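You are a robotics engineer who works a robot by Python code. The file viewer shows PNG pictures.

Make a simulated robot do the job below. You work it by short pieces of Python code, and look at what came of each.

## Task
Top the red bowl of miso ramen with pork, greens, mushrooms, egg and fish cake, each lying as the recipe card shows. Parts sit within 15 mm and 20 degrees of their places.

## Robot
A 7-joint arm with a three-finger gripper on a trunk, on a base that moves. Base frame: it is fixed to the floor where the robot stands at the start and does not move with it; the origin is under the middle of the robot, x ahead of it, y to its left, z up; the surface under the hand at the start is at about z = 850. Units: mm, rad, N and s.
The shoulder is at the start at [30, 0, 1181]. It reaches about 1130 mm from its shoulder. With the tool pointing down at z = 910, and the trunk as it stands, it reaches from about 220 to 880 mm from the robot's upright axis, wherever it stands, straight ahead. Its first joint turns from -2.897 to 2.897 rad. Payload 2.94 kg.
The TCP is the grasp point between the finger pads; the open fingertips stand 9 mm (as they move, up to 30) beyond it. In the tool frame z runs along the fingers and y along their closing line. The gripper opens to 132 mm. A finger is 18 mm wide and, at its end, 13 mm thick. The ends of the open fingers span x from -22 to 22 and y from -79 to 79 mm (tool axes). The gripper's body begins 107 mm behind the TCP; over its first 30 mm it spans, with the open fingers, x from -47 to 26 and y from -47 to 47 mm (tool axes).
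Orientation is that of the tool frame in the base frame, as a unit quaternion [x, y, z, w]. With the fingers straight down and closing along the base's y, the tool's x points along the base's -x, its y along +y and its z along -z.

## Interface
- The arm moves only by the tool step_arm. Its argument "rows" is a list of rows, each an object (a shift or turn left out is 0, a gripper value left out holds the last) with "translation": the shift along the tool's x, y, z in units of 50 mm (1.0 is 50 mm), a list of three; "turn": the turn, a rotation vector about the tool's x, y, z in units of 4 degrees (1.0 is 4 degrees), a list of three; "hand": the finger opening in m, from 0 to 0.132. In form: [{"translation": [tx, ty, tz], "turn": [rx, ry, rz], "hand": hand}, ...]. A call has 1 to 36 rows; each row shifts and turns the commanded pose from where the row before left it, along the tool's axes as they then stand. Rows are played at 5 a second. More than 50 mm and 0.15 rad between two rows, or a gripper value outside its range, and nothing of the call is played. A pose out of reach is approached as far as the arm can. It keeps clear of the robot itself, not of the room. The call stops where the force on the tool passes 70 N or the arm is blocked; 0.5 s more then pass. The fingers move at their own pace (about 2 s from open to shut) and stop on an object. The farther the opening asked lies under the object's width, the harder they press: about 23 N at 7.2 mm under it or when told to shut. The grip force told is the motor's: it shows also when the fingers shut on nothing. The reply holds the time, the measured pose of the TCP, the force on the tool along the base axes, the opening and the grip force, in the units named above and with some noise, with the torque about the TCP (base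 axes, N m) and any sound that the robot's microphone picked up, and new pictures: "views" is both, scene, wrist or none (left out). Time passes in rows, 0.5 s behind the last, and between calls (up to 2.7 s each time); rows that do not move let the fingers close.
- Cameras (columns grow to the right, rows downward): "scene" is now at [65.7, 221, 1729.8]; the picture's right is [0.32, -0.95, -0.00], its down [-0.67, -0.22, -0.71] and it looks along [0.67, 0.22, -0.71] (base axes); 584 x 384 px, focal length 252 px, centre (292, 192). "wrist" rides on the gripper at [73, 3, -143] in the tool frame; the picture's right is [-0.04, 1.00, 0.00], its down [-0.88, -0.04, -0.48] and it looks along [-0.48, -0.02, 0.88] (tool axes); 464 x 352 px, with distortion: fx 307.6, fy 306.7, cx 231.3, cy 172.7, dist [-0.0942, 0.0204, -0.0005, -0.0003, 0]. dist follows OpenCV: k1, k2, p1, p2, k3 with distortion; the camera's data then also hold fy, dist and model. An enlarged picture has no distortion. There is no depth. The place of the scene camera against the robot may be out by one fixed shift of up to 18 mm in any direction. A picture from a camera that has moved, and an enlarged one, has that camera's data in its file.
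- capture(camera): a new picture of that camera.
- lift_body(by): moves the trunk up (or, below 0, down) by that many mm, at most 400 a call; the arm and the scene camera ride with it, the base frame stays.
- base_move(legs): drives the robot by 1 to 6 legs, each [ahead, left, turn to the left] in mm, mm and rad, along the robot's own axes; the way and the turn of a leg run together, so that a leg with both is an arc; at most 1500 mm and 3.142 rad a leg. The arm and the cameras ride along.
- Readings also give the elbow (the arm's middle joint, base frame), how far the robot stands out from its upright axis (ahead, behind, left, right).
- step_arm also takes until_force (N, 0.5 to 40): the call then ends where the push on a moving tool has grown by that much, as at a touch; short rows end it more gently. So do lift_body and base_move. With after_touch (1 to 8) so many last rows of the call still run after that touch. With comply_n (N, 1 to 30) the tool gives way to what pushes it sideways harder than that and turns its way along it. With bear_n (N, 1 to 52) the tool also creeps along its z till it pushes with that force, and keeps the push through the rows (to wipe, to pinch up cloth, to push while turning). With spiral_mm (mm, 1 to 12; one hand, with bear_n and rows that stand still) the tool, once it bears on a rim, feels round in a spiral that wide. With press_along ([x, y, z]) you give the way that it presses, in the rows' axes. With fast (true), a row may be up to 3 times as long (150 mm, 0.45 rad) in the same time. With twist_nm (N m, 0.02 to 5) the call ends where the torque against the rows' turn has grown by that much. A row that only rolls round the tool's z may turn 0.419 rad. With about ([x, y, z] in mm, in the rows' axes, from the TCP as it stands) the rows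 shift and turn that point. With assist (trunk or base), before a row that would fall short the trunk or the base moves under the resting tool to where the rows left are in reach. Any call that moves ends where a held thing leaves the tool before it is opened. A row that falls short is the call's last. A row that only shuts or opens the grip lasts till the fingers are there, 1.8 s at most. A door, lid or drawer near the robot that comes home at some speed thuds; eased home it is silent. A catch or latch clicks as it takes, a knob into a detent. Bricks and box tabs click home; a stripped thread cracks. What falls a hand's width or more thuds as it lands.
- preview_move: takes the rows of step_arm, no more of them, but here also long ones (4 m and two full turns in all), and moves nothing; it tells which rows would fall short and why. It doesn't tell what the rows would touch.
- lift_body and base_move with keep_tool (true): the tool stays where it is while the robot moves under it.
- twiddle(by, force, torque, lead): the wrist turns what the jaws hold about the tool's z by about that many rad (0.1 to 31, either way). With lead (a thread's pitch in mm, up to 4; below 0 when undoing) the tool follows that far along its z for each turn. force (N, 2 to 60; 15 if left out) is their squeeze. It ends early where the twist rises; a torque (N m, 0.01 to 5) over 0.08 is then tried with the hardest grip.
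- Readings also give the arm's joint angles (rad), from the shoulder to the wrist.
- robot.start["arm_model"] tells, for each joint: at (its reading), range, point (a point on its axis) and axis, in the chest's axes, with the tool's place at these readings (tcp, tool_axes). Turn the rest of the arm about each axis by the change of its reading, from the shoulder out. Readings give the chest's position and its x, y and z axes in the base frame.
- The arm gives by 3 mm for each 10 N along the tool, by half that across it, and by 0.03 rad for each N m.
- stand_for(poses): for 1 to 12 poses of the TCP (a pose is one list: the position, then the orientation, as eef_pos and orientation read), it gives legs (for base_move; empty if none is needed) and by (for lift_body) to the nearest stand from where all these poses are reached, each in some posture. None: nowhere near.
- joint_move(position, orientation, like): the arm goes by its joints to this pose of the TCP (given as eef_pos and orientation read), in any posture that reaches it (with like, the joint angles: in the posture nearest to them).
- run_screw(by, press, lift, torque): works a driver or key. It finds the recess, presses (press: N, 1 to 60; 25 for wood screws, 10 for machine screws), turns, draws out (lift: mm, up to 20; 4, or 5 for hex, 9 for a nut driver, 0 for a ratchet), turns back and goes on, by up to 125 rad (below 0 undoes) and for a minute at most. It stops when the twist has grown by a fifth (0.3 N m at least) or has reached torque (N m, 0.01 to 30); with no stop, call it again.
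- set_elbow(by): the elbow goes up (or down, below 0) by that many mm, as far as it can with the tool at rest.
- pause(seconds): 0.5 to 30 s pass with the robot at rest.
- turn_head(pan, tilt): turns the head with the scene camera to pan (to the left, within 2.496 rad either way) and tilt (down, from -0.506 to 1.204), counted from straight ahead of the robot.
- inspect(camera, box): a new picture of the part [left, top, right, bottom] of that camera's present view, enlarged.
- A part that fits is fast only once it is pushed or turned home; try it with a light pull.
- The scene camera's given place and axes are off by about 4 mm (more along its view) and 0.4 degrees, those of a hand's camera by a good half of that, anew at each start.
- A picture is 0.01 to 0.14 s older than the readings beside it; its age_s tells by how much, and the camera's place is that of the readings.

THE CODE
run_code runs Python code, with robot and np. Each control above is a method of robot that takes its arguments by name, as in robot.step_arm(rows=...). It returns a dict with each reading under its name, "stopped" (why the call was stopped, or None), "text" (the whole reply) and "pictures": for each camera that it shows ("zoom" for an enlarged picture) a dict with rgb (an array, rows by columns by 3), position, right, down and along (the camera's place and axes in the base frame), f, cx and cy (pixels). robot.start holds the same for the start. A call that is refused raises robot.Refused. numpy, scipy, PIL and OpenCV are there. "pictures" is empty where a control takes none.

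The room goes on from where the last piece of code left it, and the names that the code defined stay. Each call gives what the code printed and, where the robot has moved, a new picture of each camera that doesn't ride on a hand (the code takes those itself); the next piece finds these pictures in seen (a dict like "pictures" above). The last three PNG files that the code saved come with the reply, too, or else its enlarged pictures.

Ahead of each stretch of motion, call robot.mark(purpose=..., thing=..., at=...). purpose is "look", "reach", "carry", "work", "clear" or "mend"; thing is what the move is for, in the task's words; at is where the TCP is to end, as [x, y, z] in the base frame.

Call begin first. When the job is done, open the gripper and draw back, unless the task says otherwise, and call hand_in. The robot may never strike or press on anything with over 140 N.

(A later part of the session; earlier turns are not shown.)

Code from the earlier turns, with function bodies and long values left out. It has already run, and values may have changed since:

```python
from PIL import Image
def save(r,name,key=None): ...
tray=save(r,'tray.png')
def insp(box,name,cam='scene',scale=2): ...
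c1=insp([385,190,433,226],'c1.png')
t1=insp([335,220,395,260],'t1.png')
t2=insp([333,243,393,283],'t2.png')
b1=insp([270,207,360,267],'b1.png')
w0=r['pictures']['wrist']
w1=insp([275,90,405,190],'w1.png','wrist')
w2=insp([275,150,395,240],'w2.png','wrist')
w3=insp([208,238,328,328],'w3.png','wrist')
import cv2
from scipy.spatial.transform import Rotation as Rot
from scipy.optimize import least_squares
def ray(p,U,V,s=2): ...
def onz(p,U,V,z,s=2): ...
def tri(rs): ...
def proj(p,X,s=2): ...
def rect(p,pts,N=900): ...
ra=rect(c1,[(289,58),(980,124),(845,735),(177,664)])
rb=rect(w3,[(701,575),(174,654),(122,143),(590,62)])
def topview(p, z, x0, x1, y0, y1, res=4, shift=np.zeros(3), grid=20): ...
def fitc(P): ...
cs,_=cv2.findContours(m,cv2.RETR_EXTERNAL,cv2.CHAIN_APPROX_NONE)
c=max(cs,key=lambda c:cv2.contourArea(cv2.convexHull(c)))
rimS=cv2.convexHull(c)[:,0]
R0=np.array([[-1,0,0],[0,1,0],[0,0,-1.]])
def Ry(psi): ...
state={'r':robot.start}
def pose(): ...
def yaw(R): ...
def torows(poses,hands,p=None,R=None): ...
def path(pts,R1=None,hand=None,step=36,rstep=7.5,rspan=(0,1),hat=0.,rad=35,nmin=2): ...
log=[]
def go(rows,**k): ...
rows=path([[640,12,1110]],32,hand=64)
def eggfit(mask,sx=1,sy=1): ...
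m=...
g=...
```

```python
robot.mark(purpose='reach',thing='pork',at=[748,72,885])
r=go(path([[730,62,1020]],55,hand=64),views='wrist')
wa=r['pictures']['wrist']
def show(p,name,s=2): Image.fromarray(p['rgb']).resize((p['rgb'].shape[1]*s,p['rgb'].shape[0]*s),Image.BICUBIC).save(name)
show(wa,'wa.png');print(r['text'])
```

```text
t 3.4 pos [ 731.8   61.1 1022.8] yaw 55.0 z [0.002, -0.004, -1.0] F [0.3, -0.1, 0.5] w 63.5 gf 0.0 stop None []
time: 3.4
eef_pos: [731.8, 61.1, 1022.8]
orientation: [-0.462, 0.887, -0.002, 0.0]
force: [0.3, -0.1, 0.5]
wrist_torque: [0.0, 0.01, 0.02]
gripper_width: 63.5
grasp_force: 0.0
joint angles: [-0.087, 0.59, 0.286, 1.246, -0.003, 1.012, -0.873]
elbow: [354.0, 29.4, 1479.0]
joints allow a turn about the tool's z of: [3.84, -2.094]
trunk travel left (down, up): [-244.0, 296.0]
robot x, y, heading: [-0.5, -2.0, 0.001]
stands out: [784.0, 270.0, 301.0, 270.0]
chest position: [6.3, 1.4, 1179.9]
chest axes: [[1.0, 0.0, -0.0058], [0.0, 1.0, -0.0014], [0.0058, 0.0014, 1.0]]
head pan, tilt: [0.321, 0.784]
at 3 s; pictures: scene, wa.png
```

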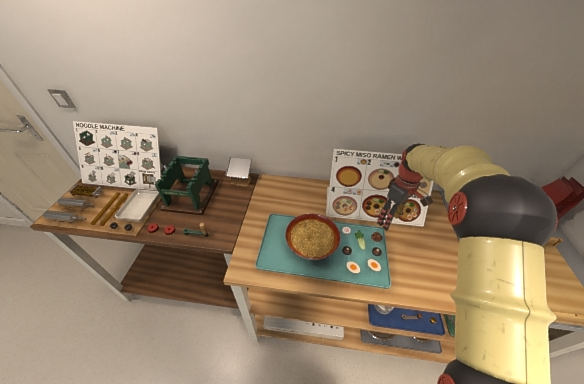

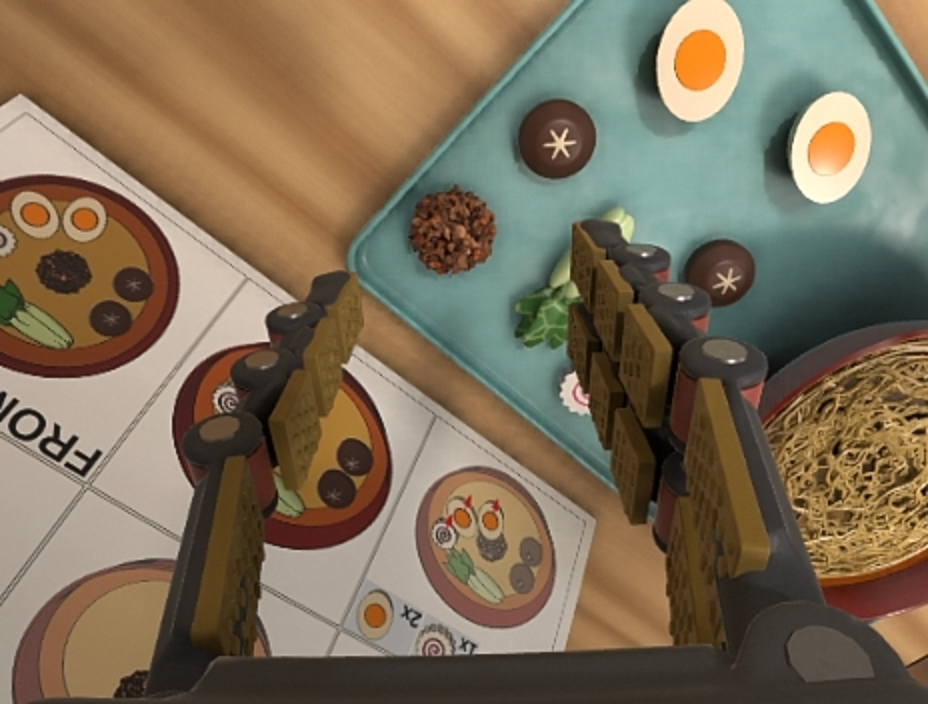

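```python
wa1=insp([160,40,330,170],'wa1.png','wrist')
wa2=insp([290,0,464,160],'wa2.png','wrist')
sa1=insp([340,185,430,245],'sa1.png')
print({k:v for k,v in sa1.items() if k!='rgb'})
print({k:v for k,v in wa1.items() if k!='rgb'})
```

```text
{'position': array([  70.2,  222.4, 1729.5]), 'right': array([ 0.32, -0.95, -0.  ]), 'down': array([-0.67, -0.22, -0.7 ]), 'along': array([ 0.67,  0.22, -0.71]), 'f': 1614.6, 'cx': -303.2, 'cy': 44.8, 'age_s': 0.114}
{'position': array([ 685.8,    2.6, 1165.6]), 'right': array([-0.79,  0.61, -0.  ]), 'down': array([0.53, 0.7 , 0.47]), 'along': array([ 0.29,  0.37, -0.88]), 'f': 813.9, 'cx': 194.0, 'cy': 361.5, 'age_s': 0.121}
at 3 s; pictures: wa1.png, wa2.png, sa1.png
```

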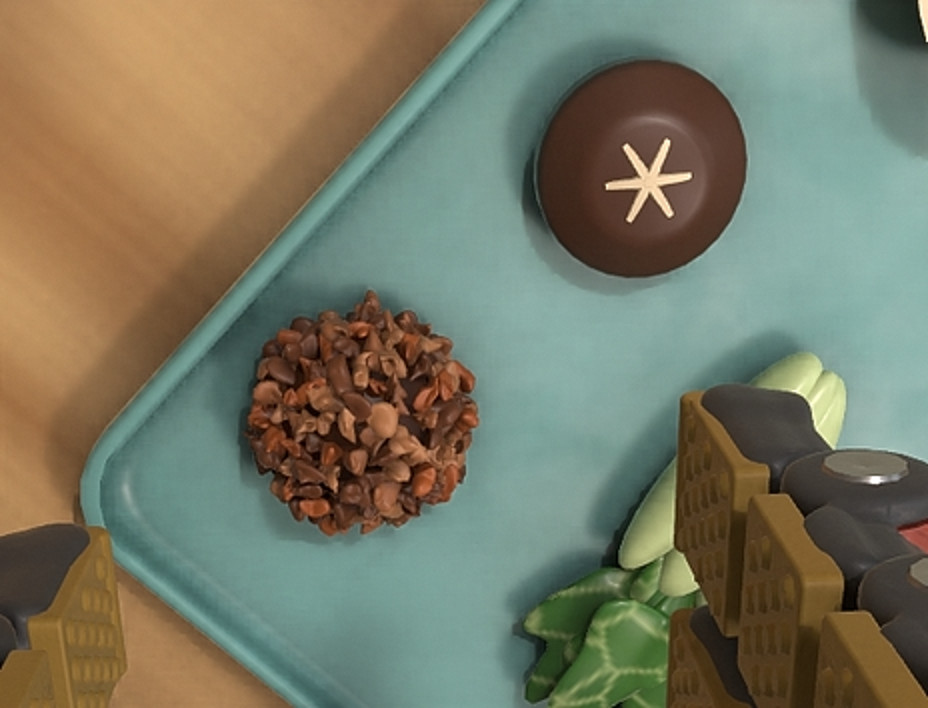

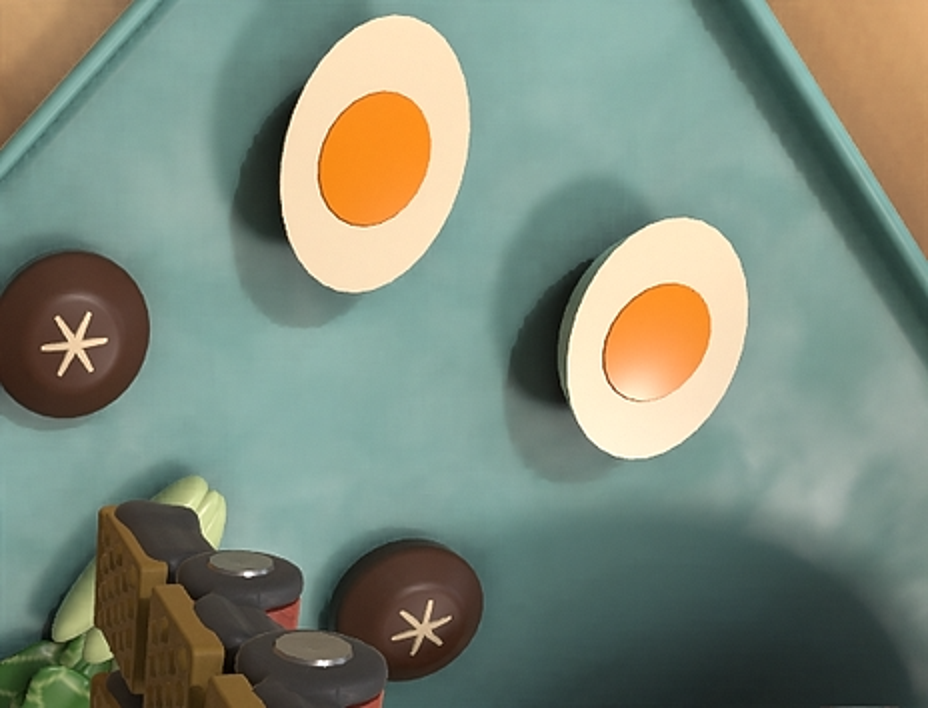

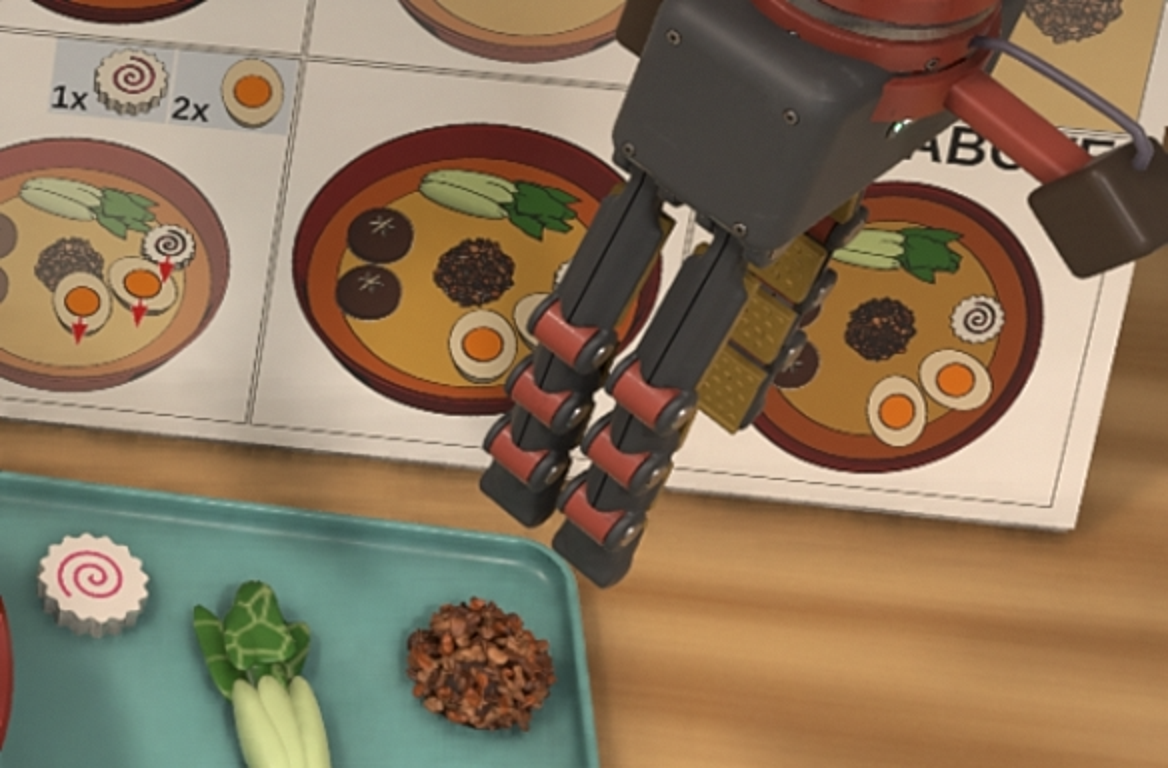

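```python
obs={'yolkR':([(w1,329.5,342),(wa2,374.5,158.5)],[(t2,795,416)]),
'yolkL':([(w1,660,191),(wa2,657,342)],[(t2,395,458)]),
'mushR':([(w1,274,598),(wa1,648,180.5)],[(t2,856,131)]),
'porkblob':([(w2,302,430),(wa1,384,419)],[(t1,832,306)]),
'stemend':([(w2,514,139),(wa1,824,370)],[(t1,548,560)]),
'cardBR':([(w3,122,143),(wa,26,112)],[(c1,845,735)]),
'cardBL':([(w3,590,62),(wa,245,278)],[(c1,177,664)]),
'cYolk1':([(w3,332,212),(wa,85,218.5)],[(c1,587,575)]),
'cYolk2':([(w3,279,271),(wa,35,214)],[(c1,685,524)]),
'cM1':([(w3,500,317),(wa,111,318)],[(c1,414,397)]),
'cM2':([(w3,475,238),(wa,133,284)],[(c1,411,495)]),
}
PW={}
for k,(a,b) in obs.items():
    X,e=tri([ray(*x) for x in a]);PW[k]=X;print(k,X,e[0])
def f(s):
    out=[]
    for k,(a,b) in obs.items():
        o,d=ray(*b[0]);out+=list((np.eye(3)-np.outer(d,d))@(PW[k]-o-s))
    return np.r_[out,s*0.1]
s=least_squares(f,np.zeros(3));SH=s.x;print(SH,s.fun.reshape(-1,3))
def tool_on_y(p,r,U,V,y,s=2):
    P=np.array(r['eef_pos']);R=Rot.from_quat(r['orientation']).as_matrix()
    o,d=ray(p,U,V,s);o=R.T@(o-P);d=R.T@d
    return o+d*(y-o[1])/d[1]
ra_=state['r']
print('open: finger1 tip',tool_on_y(w1,robot.start,572,226,66),tool_on_y(w1,robot.start,540,440,66),'pad top',tool_on_y(w1,robot.start,725,345,66),tool_on_y(w1,robot.start,678,578,66),'f2',tool_on_y(w1,robot.start,525,530,66))
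print('64: finger1 tip',tool_on_y(wa1,ra_,681,394,31.75),tool_on_y(wa1,ra_,675,552,31.75),'padtop',tool_on_y(wa1,ra_,737,468,31.75),'f2',tool_on_y(wa1,ra_,671,612,31.75))
print('thumb',tool_on_y(wa1,ra_,110,530,-31.75),tool_on_y(wa1,ra_,127,668,-31.75),tool_on_y(wa1,ra_,55,620,-31.75))
P,R=pose()
for a,b in [((wa1,715,387),(sa1,612,588))]:
    o,d=ray(*b);X,e=tri([ray(*a),(o+SH,d)]);print(R.T@(X-P),e)
```

```text
yolkR [612.1   73.91 877.45] [-0.1  1.1  0.3]
yolkL [578.76 146.   876.32] [0.  0.7 0.3]
mushR [681.94  67.34 876.02] [-0.1  1.3  0.3]
porkblob [741.49  70.94 885.78] [-0.1  1.3  0.3]
stemend [674.25 118.54 866.84] [-0.   0.7  0.3]
cardBR [ 879.12 -103.44  861.19] [-1.   1.3 -1.1]
cardBL [851.85  25.96 866.33] [-0.5  1.5 -0.1]
cYolk1 [880.56 -45.83 888.31] [-1.1  1.6 -1. ]
cYolk2 [891.92 -60.98 897.57] [-1.1  1.4 -1.2]
cM1 [888.41  -3.91 919.09] [-1.   1.8 -0.9]
cM2 [879.09  -8.65 901.06] [-0.9  1.7 -0.7]
[ 6.12 -8.44 -0.93] [[ 0.22  0.76  0.02]
 [-0.4   1.12 -0.33]
 [ 0.46 -0.04  0.34]
 [ 0.3  -1.01  0.41]
 [ 0.57  0.03  0.4 ]
 [-0.48  0.04 -0.46]
 [ 0.08 -0.27  0.14]
 [-0.31 -0.16 -0.25]
 [-0.06  0.39 -0.19]
 [-0.14 -0.55  0.01]
 [-0.2  -0.38 -0.09]
 [ 0.61 -0.84 -0.09]]
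open: finger1 tip [16.03 66.   11.18] [-1.71 66.   10.71] pad top [ 17.09  66.   -15.59] [ -0.1   66.   -15.64] f2 [-9.87 66.   10.79]
64: finger1 tip [23.32 31.75 21.66] [ 5.97 31.75 21.09] padtop [25.87 31.75 -8.28] f2 [-1.55 31.75 21.97]
thumb [  5.77 -31.75  34.85] [-11.79 -31.75  34.08] [  9.35 -31.75   2.09]
[23.22 36.35 27.88] [array([-0.6, -0.9, -0.3]), array([0.6, 0.9, 0.3])]
at 3 s; pictures: none, as the robot has not moved
```

```python
def camR(p): return np.c_[p['right'],p['down'],p['along']]
for p,r in [(w0,robot.start),(wa,ra_),(wa1,ra_),(wa2,ra_)]:
    R=Rot.from_quat(r['orientation']).as_matrix();print(p['position'],R.T@(p['position']-r['eef_pos']),(R.T@camR(p)).T.round(4).tolist())
for i in range(4):
    r=robot.capture(camera='wrist');print([k for k in r],r['pictures']['wrist']['position'],r['pictures']['wrist']['along'].tolist())
CM=np.array([73,3,-143.]);R=Rot.from_quat(ra_['orientation']).as_matrix();CR=R.T@camR(wa)
def tool_ray(p,U,V,s=2):
    o,d=ray(p,U,V,s);return CM,CR@camR(p).T@d
def toy(p,U,V,y,s=2):
    o,d=tool_ray(p,U,V,s);return o+d*(y-o[1])/d[1]
print('open',toy(w1,572,226,66),toy(w1,540,440,66),toy(w1,725,345,66),toy(w1,525,530,66),'thumb',toy(w0,227,307,-66),toy(w0,236,360,-66))
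print('64',toy(wa1,681,394,31.75),toy(wa1,675,552,31.75),toy(wa1,737,468,31.75),toy(wa1,671,612,31.75))
print('thumb',toy(wa1,110,530,-31.75),toy(wa1,127,668,-31.75),toy(wa1,55,620,-31.75))
```

```text
[ 420.2  -68.  1341.8] [  71.19    1.8  -142.56] [[-0.0438, 0.9991, -0.0002], [-0.8775, -0.0386, -0.478], [-0.4775, -0.0208, 0.8784]]
[ 685.8    2.6 1165.6] [  74.57    3.65 -142.68] [[-0.0427, 0.9991, 0.0001], [-0.8791, -0.0376, -0.4751], [-0.4747, -0.0203, 0.8799]]
[ 685.8    2.6 1165.6] [  74.57    3.65 -142.68] [[-0.0427, 0.9991, 0.0001], [-0.8791, -0.0376, -0.4751], [-0.4747, -0.0203, 0.8799]]
[ 685.8    2.6 1165.6] [  74.57    3.65 -142.68] [[-0.0427, 0.9991, 0.0001], [-0.8791, -0.0376, -0.4751], [-0.4747, -0.0203, 0.8799]]
['stopped', 'text', 'taken', 'pictures'] [ 685.8    2.6 1165.6] [0.2903, 0.3742, -0.8807]
['stopped', 'text', 'taken', 'pictures'] [ 685.8    2.6 1165.6] [0.2903, 0.3742, -0.8807]
['stopped', 'text', 'taken', 'pictures'] [ 685.8    2.6 1165.6] [0.2903, 0.3742, -0.8807]
['stopped', 'text', 'taken', 'pictures'] [ 685.8    2.6 1165.6] [0.2903, 0.3742, -0.8807]
open [19.49 66.    7.9 ] [ 2.12 66.    7.44] [ 20.44  66.   -18.35] [-5.87 66.    7.53] thumb [  4.87 -66.    11.47] [-10.77 -66.     8.89]
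64 [20.6  31.75 25.04] [ 2.86 31.75 24.45] [23.21 31.75 -5.56] [-4.83 31.75 25.34]
thumb [  5.45 -31.75  31.32] [-11.8  -31.75  30.57] [  8.97 -31.75  -0.86]
at 3 s; pictures: none, as the robot has not moved
```

```python
def sray(p,U,V,s=2):
    o,d=ray(p,U,V,s);return o+SH,d
print('card corner',tri([ray(w3,89,125),ray(wa,20,96)]))
print('pork',onz(wa1,362,416,866),tri([ray(wa1,362,416),ray(w2,290,417)]))
print('mushR rim',tri([ray(wa1,641,168),ray(w2,288.5,172.5)]))
print('mushL',tri([ray(wa2,422,628),sray(t2,284,108)]),onz(wa2,422,628,876))
# bowl rim with the wrist view
wa3=insp([370,150,464,320],'wa3.png','wrist')
im=topview(wa,866,540,820,0,280,3)
def foot(c,psi,w,th=13):
    R=Ry(psi)[:2,:2];out=[]
    for x0,x1,sg in [(-9,9,-1),(4,22,1),(-22,-4,1)]:
        out.append(np.array([np.array(c[:2])+R@[x,sg*y] for x,y in [(x0,w/2),(x1,w/2),(x1,w/2+th),(x0,w/2+th)]]))
    return out
def draw(im,polys,x1,y1,res,col=(255,0,0)):
    for q in polys: cv2.polylines(im,[np.int32(np.round(np.c_[(y1-q[:,1])*res,(x1-q[:,0])*res]))],True,col,1)
draw(im,foot(onz(wa1,362,416,866),55,63.5),820,280,3)
Image.fromarray(im).save('tv.png')
```

```text
card corner (array([ 880.72, -113.22,  852.05]), [array([-1. ,  1.2, -1.1]), array([ 1. , -1.2,  1.1])])
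pork [748.31  74.24 866.  ] (array([747.14,  71.61, 871.97]), [array([ 0.1, -1.1, -0.2]), array([-0.1,  1.1,  0.2])])
mushR rim (array([681.6 ,  67.39, 865.3 ]), [array([ 0.1, -1.2, -0.3]), array([-0.1,  1.2,  0.3])])
mushL (array([650.23, 178.2 , 875.91]), [array([-0.1, -0.1, -0. ]), array([0.1, 0.1, 0. ])]) [650.3  178.24 876.  ]
at 3 s; pictures: wa3.png, tv.png
```

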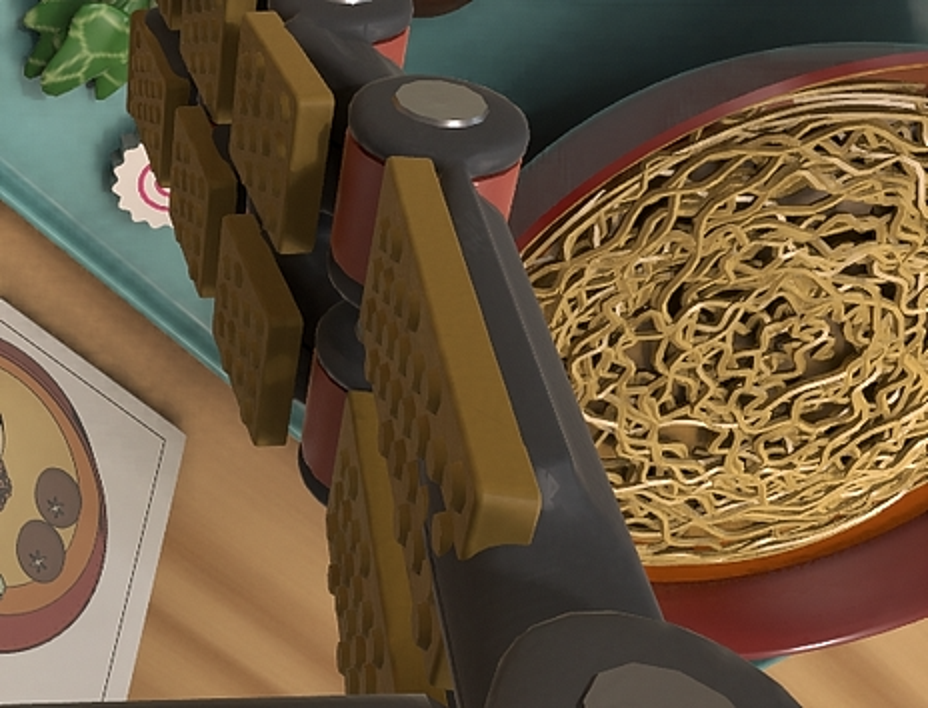

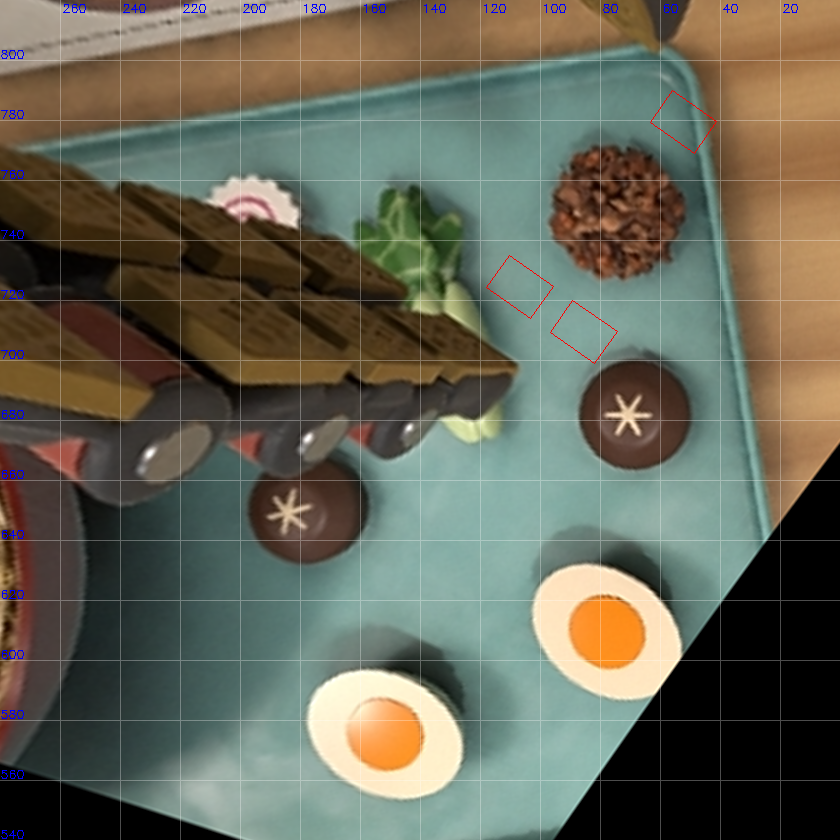

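```python
rimW=[(520,238),(560,203),(600,175),(650,146),(700,121),(750,101),(800,83),(850,68),(900,57),(790,657),(830,653),(880,644),(920,633)]
def f(q):
    a=[np.linalg.norm((lambda o,d:o+d*(q[2]-o[2])/d[2])(*sray(b1,u,v,1))[:2]-q[:2])-q[3] for u,v in rimS[::3]]
    b=[np.linalg.norm(onz(wa3,u,v,q[2])[:2]-q[:2])-q[3] for u,v in rimW]
    return np.r_[a,b]
s=least_squares(f,[635,318,930,105]);print(s.x,s.fun[-13:]);BOWL=s.x
# noodle height by plane sweep
def gray(im): 
    g=cv2.cvtColor(im,cv2.COLOR_RGB2GRAY).astype(np.float32);return cv2.GaussianBlur(g,(0,0),1.5)-cv2.GaussianBlur(g,(0,0),10)
for cx_,cy_ in [(640,315),(610,290),(660,350),(630,270)]:
    best=[]
    for z in range(895,940,1):
        A=gray(topview(b1,z,cx_-20,cx_+20,cy_-20,cy_+20,3,SH,0));B=gray(topview(wa3,z,cx_-18,cx_+18,cy_-18,cy_+18,3,grid=0))
        M=cv2.matchTemplate(A,B,cv2.TM_CCOEFF_NORMED);best.append((round(float(M[4:9,4:9].max()),2),z))
    print(cx_,cy_,sorted(best)[-4:])
wc=insp([0,85,100,190],'wc.png','wrist')
Image.fromarray(topview(wa1,876,720,776,44,100,10,grid=0)).save('pk.png')
```

```text
[634.33 317.42 931.02 104.09] [ 1.34  1.09  0.51 -0.25 -0.66 -1.16 -1.07 -0.7  -0.36 -2.51 -0.86  0.97
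  1.92]
640 315 [(0.22, 914), (0.35, 911), (0.53, 912), (0.54, 913)]
610 290 [(0.59, 914), (0.62, 911), (0.74, 913), (0.75, 912)]
660 350 [(0.21, 903), (0.22, 904), (0.41, 912), (0.44, 913)]
630 270 [(0.41, 911), (0.54, 914), (0.67, 912), (0.69, 913)]
at 3 s; pictures: wc.png, pk.png
```

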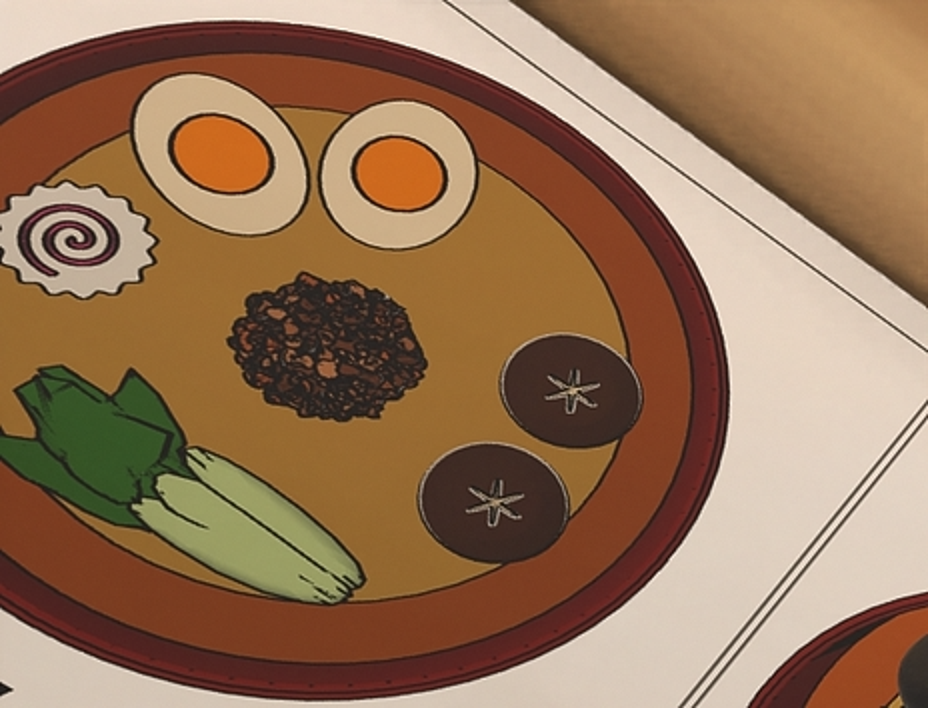

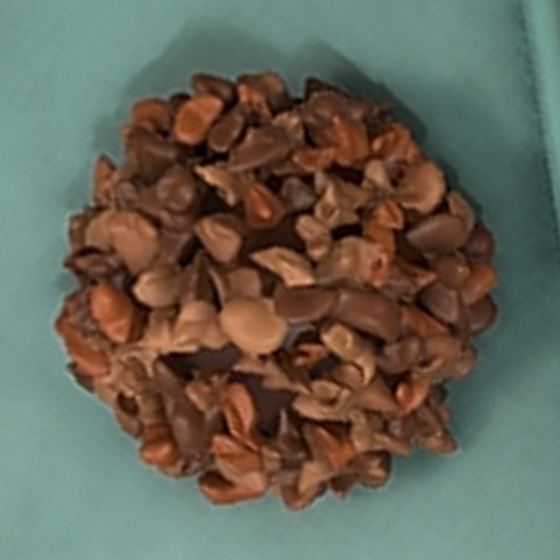

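```python
SX,SY=2*105/701.7,2*105/715.5
def cardmm(U,V): return np.array([(U-449.4)*SX,-(V-508.6)*SY])
src=np.float32([(222,153),(400,174),(571,391),(495,502),(73,239),(329,347),(132,369)])
dst=np.float32([cardmm(*a) for a in [(635.5,613),(522.5,704),(271,613),(251,468),(655.5,461),(451,509),(546,387)]])
Hc,_=cv2.findHomography((src+.5)/2-.5,dst)
def cardview(res,h,c=(0,0)):
    A=np.array([[res,0,(h-c[0])*res],[0,-res,(h+c[1])*res],[0,0,1]]);return cv2.warpPerspective(wc['rgb'],A@Hc,(2*h*res,2*h*res),flags=cv2.INTER_CUBIC)
Image.fromarray(cardview(5,100)).save('cv.png')
cp=cardview(10,28);Image.fromarray(cp).save('cp.png')
rp=topview(wa1,878,718,774,43,99,10,grid=0)
def feat(im):
    g=im.astype(np.float32);return cv2.GaussianBlur(g,(0,0),8)-cv2.GaussianBlur(g,(0,0),30)
A=feat(cp);B=feat(rp);res=[]
for a in range(0,360,4):
    Bt=cv2.warpAffine(B,cv2.getRotationMatrix2D((280,280),a,1),(560,560))[150:410,150:410]
    res.append((round(float(cv2.matchTemplate(A[125:435,125:435],Bt,cv2.TM_CCOEFF_NORMED).max()),2),a))
print(sorted(res)[-8:])
```

```text
[(0.26, 92), (0.26, 224), (0.26, 228), (0.27, 284), (0.28, 280), (0.29, 268), (0.29, 276), (0.3, 272)]
at 3 s; pictures: cv.png, cp.png
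```

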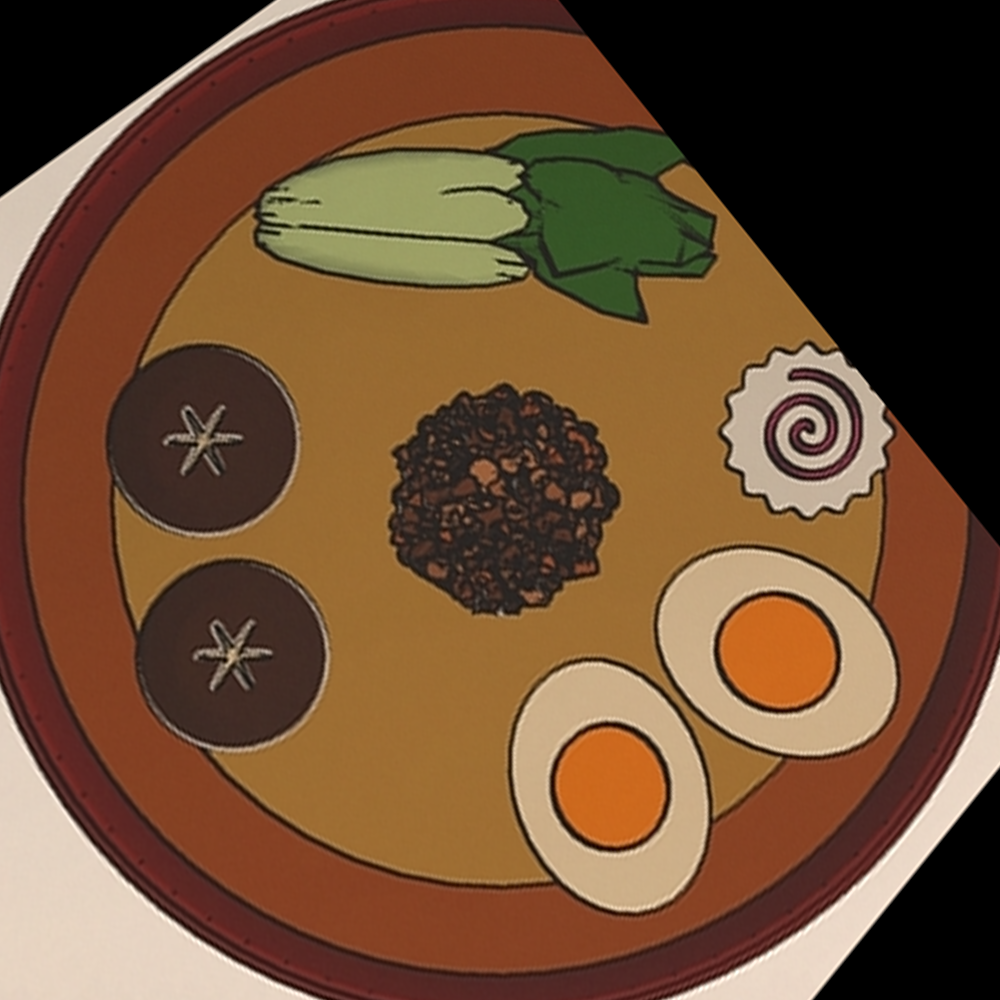

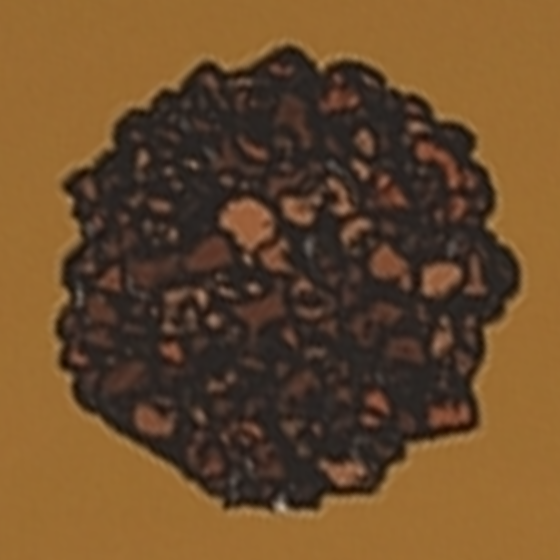

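```python
CR=Rot.from_matrix(np.array([[-0.0432,0.9991,0],[-0.8783,-0.0381,-0.4765],[-0.4761,-0.0205,0.8792]]).T).as_matrix()
def pose():
    p=robot.capture(camera='wrist')['pictures']['wrist'];state['w']=p
    R=Rot.from_matrix(camR(p)@CR.T).as_matrix();return p['position']-R@CM,R
def go(rows,**k):
    r=robot.step_arm(rows=rows,**k);state['r']=r
    p,R=pose();log.append((r,p,R))
    print('t',r['time'],'pos',p,'read',r['eef_pos'],'yaw %.1f'%yaw(R),'z',R[:,2].round(3).tolist(),'F',r['force'],'w',r['gripper_width'],'gf',r['grasp_force'],'stop',r['stopped'],[l for l in r['text'].split('\n') if 'sound' in l or 'heard' in l])
    return r
PK=np.array([748,73.5])
go(path([[746,72,960],[*PK,922]],75,hand=54,rspan=(0,.75),step=28))
wb=state['w'];show(wb,'wb.png')
P,R=pose()
im=topview(wb,866,660,820,0,160,5);draw(im,foot(P,yaw(R),54),820,160,5);Image.fromarray(im).save('tv.png')
```

```text
t 5.0 pos [748.08  74.54 921.09] read [749.2, 77.4, 921.7] yaw 74.7 z [0.002, 0.001, -1.0] F [0.5, 0.4, -0.1] w 53.5 gf 0.0 stop None []
at 5 s; pictures: scene, wb.png, tv.png
```

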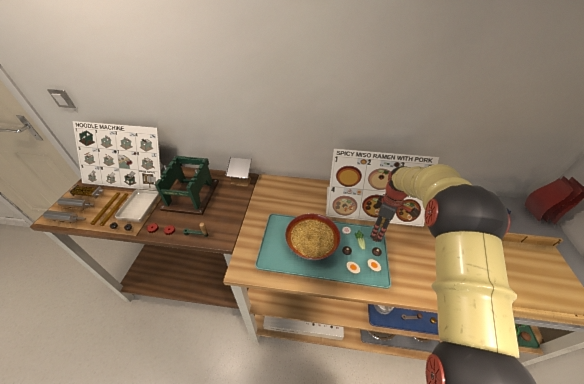

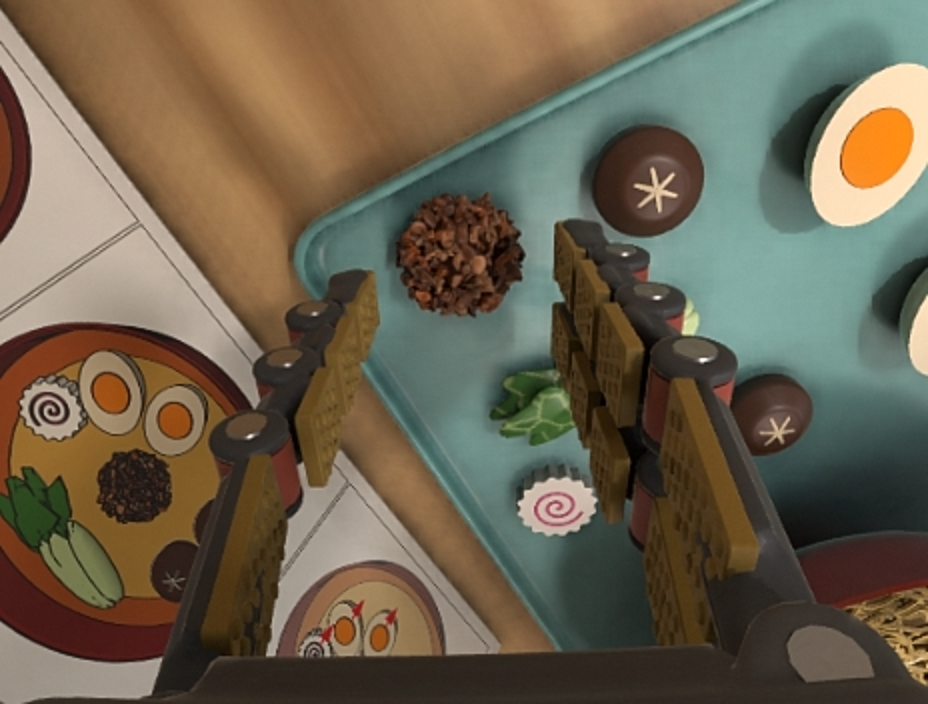

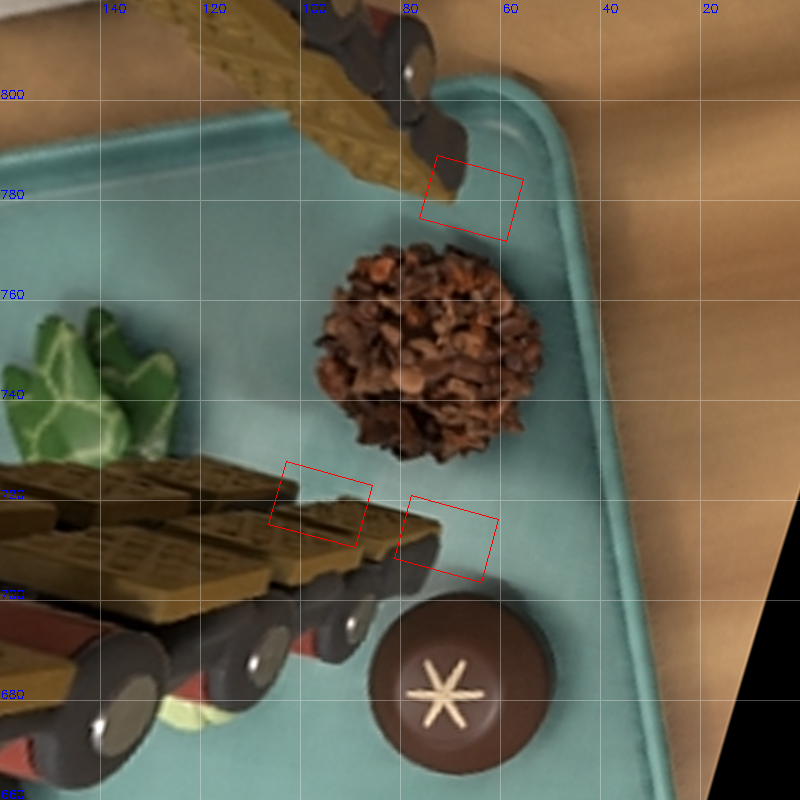

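```python
wb1=insp([235,170,325,280],'wb1.png','wrist')
wb2=insp([160,90,320,200],'wb2.png','wrist')
print(tri([ray(wa1,648,180.5),ray(wb,656,189.5),ray(w1,274,598),sray(t2,856,131)]))
print(tri([ray(wa2,374.5,158.5),ray(wb,877,147.5),ray(w1,329.5,342),sray(t2,795,416)]))
print(tri([ray(wa2,422,628),ray(wb,778,431),sray(t2,284,108)]))
print('fish top',tri([ray(wb,557,506),sray(t1,229,191)]))
```

```text
(array([682.46,  67.64, 874.72]), [array([ 0.7, -1.3, -0.3]), array([-0.6, -0.4,  0. ]), array([-0.3,  1.3,  0.2]), array([0.2, 0.4, 0.1])])
(array([612.72,  73.98, 876.12]), [array([ 1. , -1.3, -0.6]), array([-1.1, -0.5,  0.4]), array([0. , 0.8, 0.3]), array([ 0.1,  1. , -0.1])])
(array([650.93, 178.19, 874.08]), [array([ 0.8, -0.8, -0.6]), array([-0.5,  0.7,  0.8]), array([-0.3,  0.1, -0.2])])
fish top (array([745.04, 195.95, 865.7 ]), [array([0.7, 0.5, 0.6]), array([-0.7, -0.5, -0.6])])
at 5 s; pictures: wb1.png, wb2.png
```

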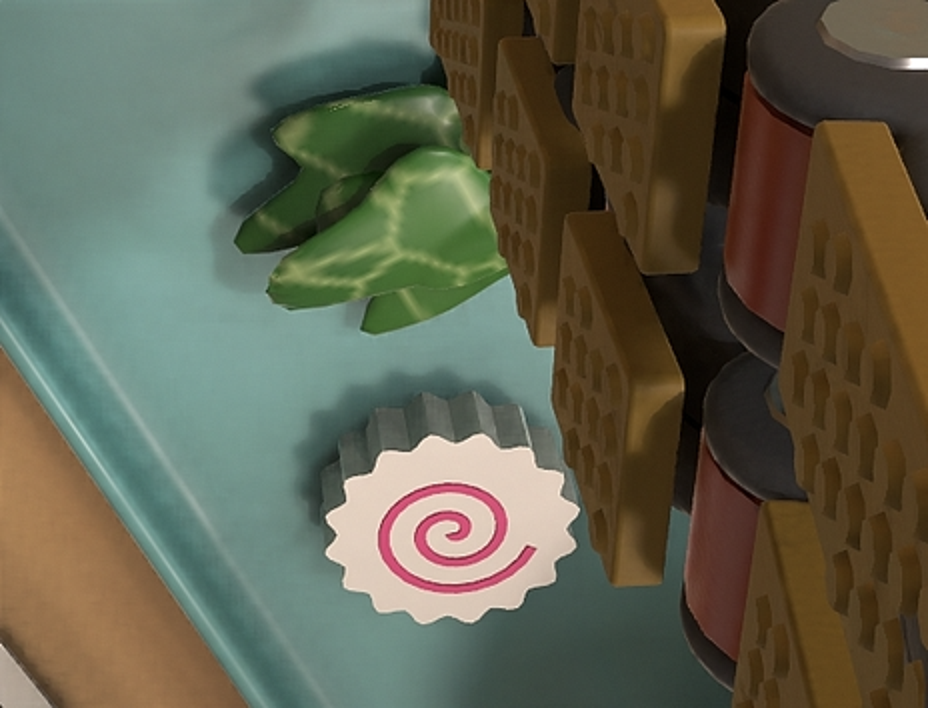

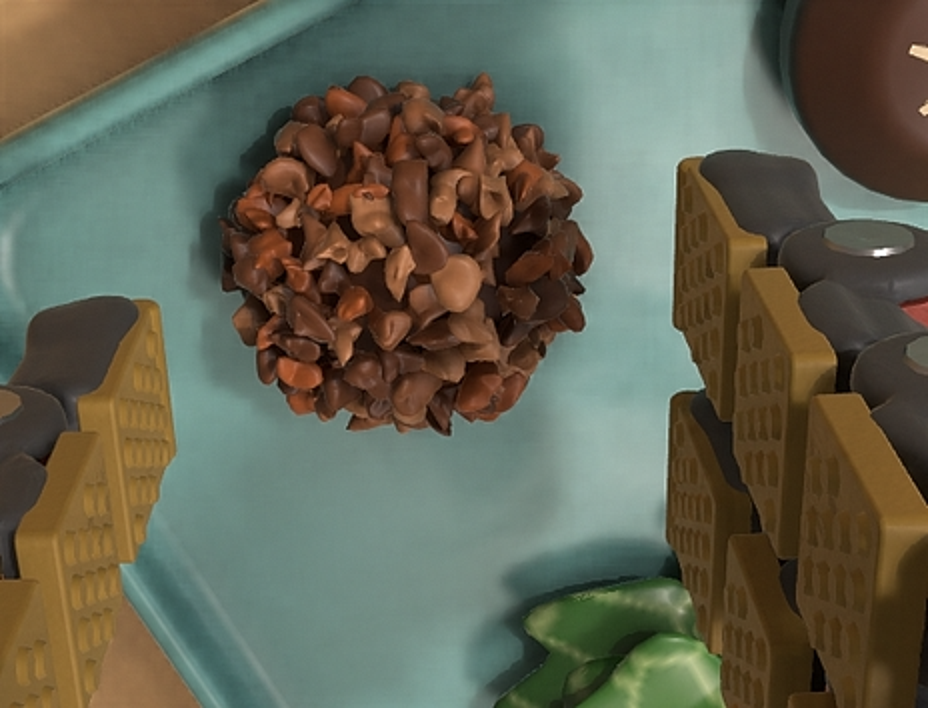

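```python
for top,bot in [((432,435),(424,392)),((483,434),(474,391))]:
    X=onz(wb1,*top,866.5);print(X,tri([ray(wb1,*bot),(X,np.array([0,0,1.]))]))
print('blob',tri([ray(wb2,458,282),ray(wa1,384,419),ray(w2,302,430),sray(t1,832,306)]))
print('spike',tri([ray(wb2,484,75),ray(wa1,371,291),sray(t1,878,418)]))
print('tips',toy(wb2,679,162,26.75),toy(wb2,672,325,26.75),toy(wb2,160,303,-26.75),toy(wb2,176,453,-26.75))
print('thumb back', [(lambda o,d:o+d*(8-o[0])/d[0])(*tool_ray(wb2,*uv)) for uv in [(160,303),(85,297),(35,315),(15,375),(112,396)]])
print('thumb back', [(lambda o,d:o+d*(10-o[0])/d[0])(*tool_ray(wb,*uv)) for uv in [(286,320),(255,368),(211,440)]])
```

```text
[742.63 177.72 866.5 ] (array([742.62, 177.72, 857.77]), [array([ 0., -0., -0.]), array([-0.,  0.,  0.])])
[736.2  179.59 866.5 ] (array([736.16, 179.59, 857.79]), [array([ 0., -0., -0.]), array([-0.,  0.,  0.])])
blob (array([742.14,  71.52, 884.33]), [array([-0.1, -0.1, -0.1]), array([ 0.5, -1.1, -0.2]), array([-0.4,  1.5,  0.2]), array([ 0.1, -0.2,  0.1])])
spike (array([733.52,  56.79, 862.36]), [array([-0.5,  0.1,  0. ]), array([ 0.4, -0.5, -0. ]), array([0.1, 0.4, 0. ])])
tips [20.39 26.75 24.83] [ 2.6  26.75 26.45] [  5.25 -26.75  31.74] [-11.88 -26.75  30.51]
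thumb back [array([  8.  , -25.54,  24.65]), array([  8.  , -33.62,  27.2 ]), array([  8.  , -37.95,  22.73]), array([  8.  , -36.98,   7.73]), array([  8.  , -27.04,   2.09])]
thumb back [array([ 10.  , -42.64, -10.02]), array([ 10.  , -43.42, -32.93]), array([ 10.  , -43.91, -57.83])]
at 5 s; pictures: none, as the robot has not moved
```

```python
r=go(path([[749,74,888.5]],75,step=8),until_force=4)
if not r['stopped']:
    r=go([{'hand':0.038}])
show(state['w'],'wb.png');print(r['text'])
```

```text
t 6.8 pos [750.67  73.04 890.27] read [750.0, 75.1, 889.6] yaw 75.1 z [-0.001, 0.003, -1.0] F [0.4, -0.1, -0.3] w 53.5 gf 0.0 stop None []
t 8.1 pos [750.53  73.45 887.61] read [750.4, 74.6, 888.8] yaw 75.2 z [-0.003, -0.002, -1.0] F [-0.5, 0.3, 0.2] w 44.6 gf 18.0 stop None []
time: 8.1
eef_pos: [750.4, 74.6, 888.8]
orientation: [-0.61, 0.793, 0.0, -0.001]
force: [-0.5, 0.3, 0.2]
mean force: [-0.07, 0.14, -0.21]
wrist_torque: [-0.04, 0.0, 0.0]
gripper_width: 44.6
grasp_force: 18.0
joint angles: [-0.101, 0.78, 0.34, 1.157, 0.002, 0.859, -1.211]
elbow: [404.7, 39.3, 1395.5]
joints allow a turn about the tool's z of: [4.189, -1.745]
trunk travel left (down, up): [-244.0, 296.0]
robot x, y, heading: [-0.5, -2.0, 0.001]
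stands out: [806.0, 270.0, 301.0, 270.0]
chest position: [6.8, 1.7, 1178.7]
chest axes: [[1.0, 0.0, -0.0065], [0.0, 1.0, -0.0016], [0.0065, 0.0016, 1.0]]
head pan, tilt: [0.321, 0.784]
at 8 s; pictures: scene, wb.png
```

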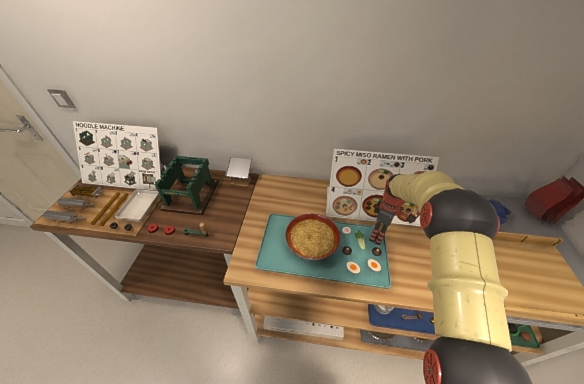

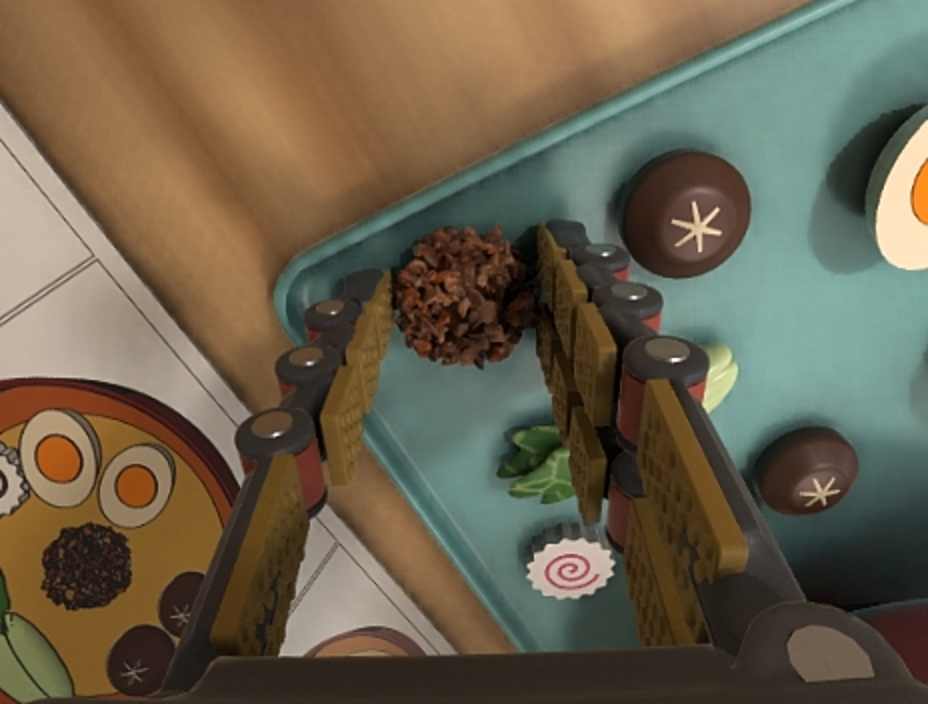

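```python
def meas(r):
    p=robot.capture(camera='wrist')['pictures']['wrist'];state['w']=p
    R=Rot.from_matrix(camR(p)@CR.T);R=Rot.concatenate([R,Rot.from_quat(r['orientation'])]).mean().as_matrix()
    return (p['position']-R@CM+np.array(r['eef_pos']))/2,R
state['P']=np.array([750.0,74.1,888.8]);state['R']=Ry(75.1)
def pose(): return state['P'].copy(),state['R'].copy()
def go(rows,**k):
    p,R=pose()
    for w in rows:
        p=p+R@np.array(w.get('translation',[0,0,0]))*50;R=R@Rot.from_rotvec(np.radians(np.array(w.get('turn',[0,0,0]))*4.)).as_matrix()
    r=robot.step_arm(rows=rows,**k);state['r']=r
    pm,Rm=meas(r);e=pm-p;g=1 if (r['stopped'] or np.linalg.norm(e)>5) else .45
    state['P']=p+g*e;state['R']=R@Rot.from_rotvec(g*Rot.from_matrix(R.T@Rm).as_rotvec()).as_matrix()
    p,R=pose();log.append((r,p,R))
    print('t',r['time'],'pos',p,'err',e,'yaw %.1f'%yaw(R),'z',R[:,2].round(3).tolist(),'F',r['force'],'w',r['gripper_width'],'gf',r['grasp_force'],'stop',r['stopped'],[l for l in r['text'].split('\n') if 'sound' in l or 'heard' in l])
    return r
def fix(p):
    P,R=pose();q=dict(p);C=R@CR;q.update(position=P+R@CM,right=C[:,0],down=C[:,1],along=C[:,2]);return q
BC=BOWL[:2].copy()
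robot.mark(purpose='carry',thing='pork',at=[*BC,942])
go(path([[750,74,985],[*BC,990],[*BC,960]],-63,rspan=(.08,.95),rstep=8.3,rad=50))
wd=fix(state['w']);show(wd,'wd.png')
sd=insp([270,195,360,267],'sd.png')
```

```text
t 12.7 pos [633.92 317.74 960.84] err [-0.91  0.7   1.86] yaw -62.9 z [-0.001, 0.002, -1.0] F [0.4, 0.8, -0.2] w 44.6 gf 18.2 stop None []
at 13 s; pictures: scene, wd.png, sd.png
```

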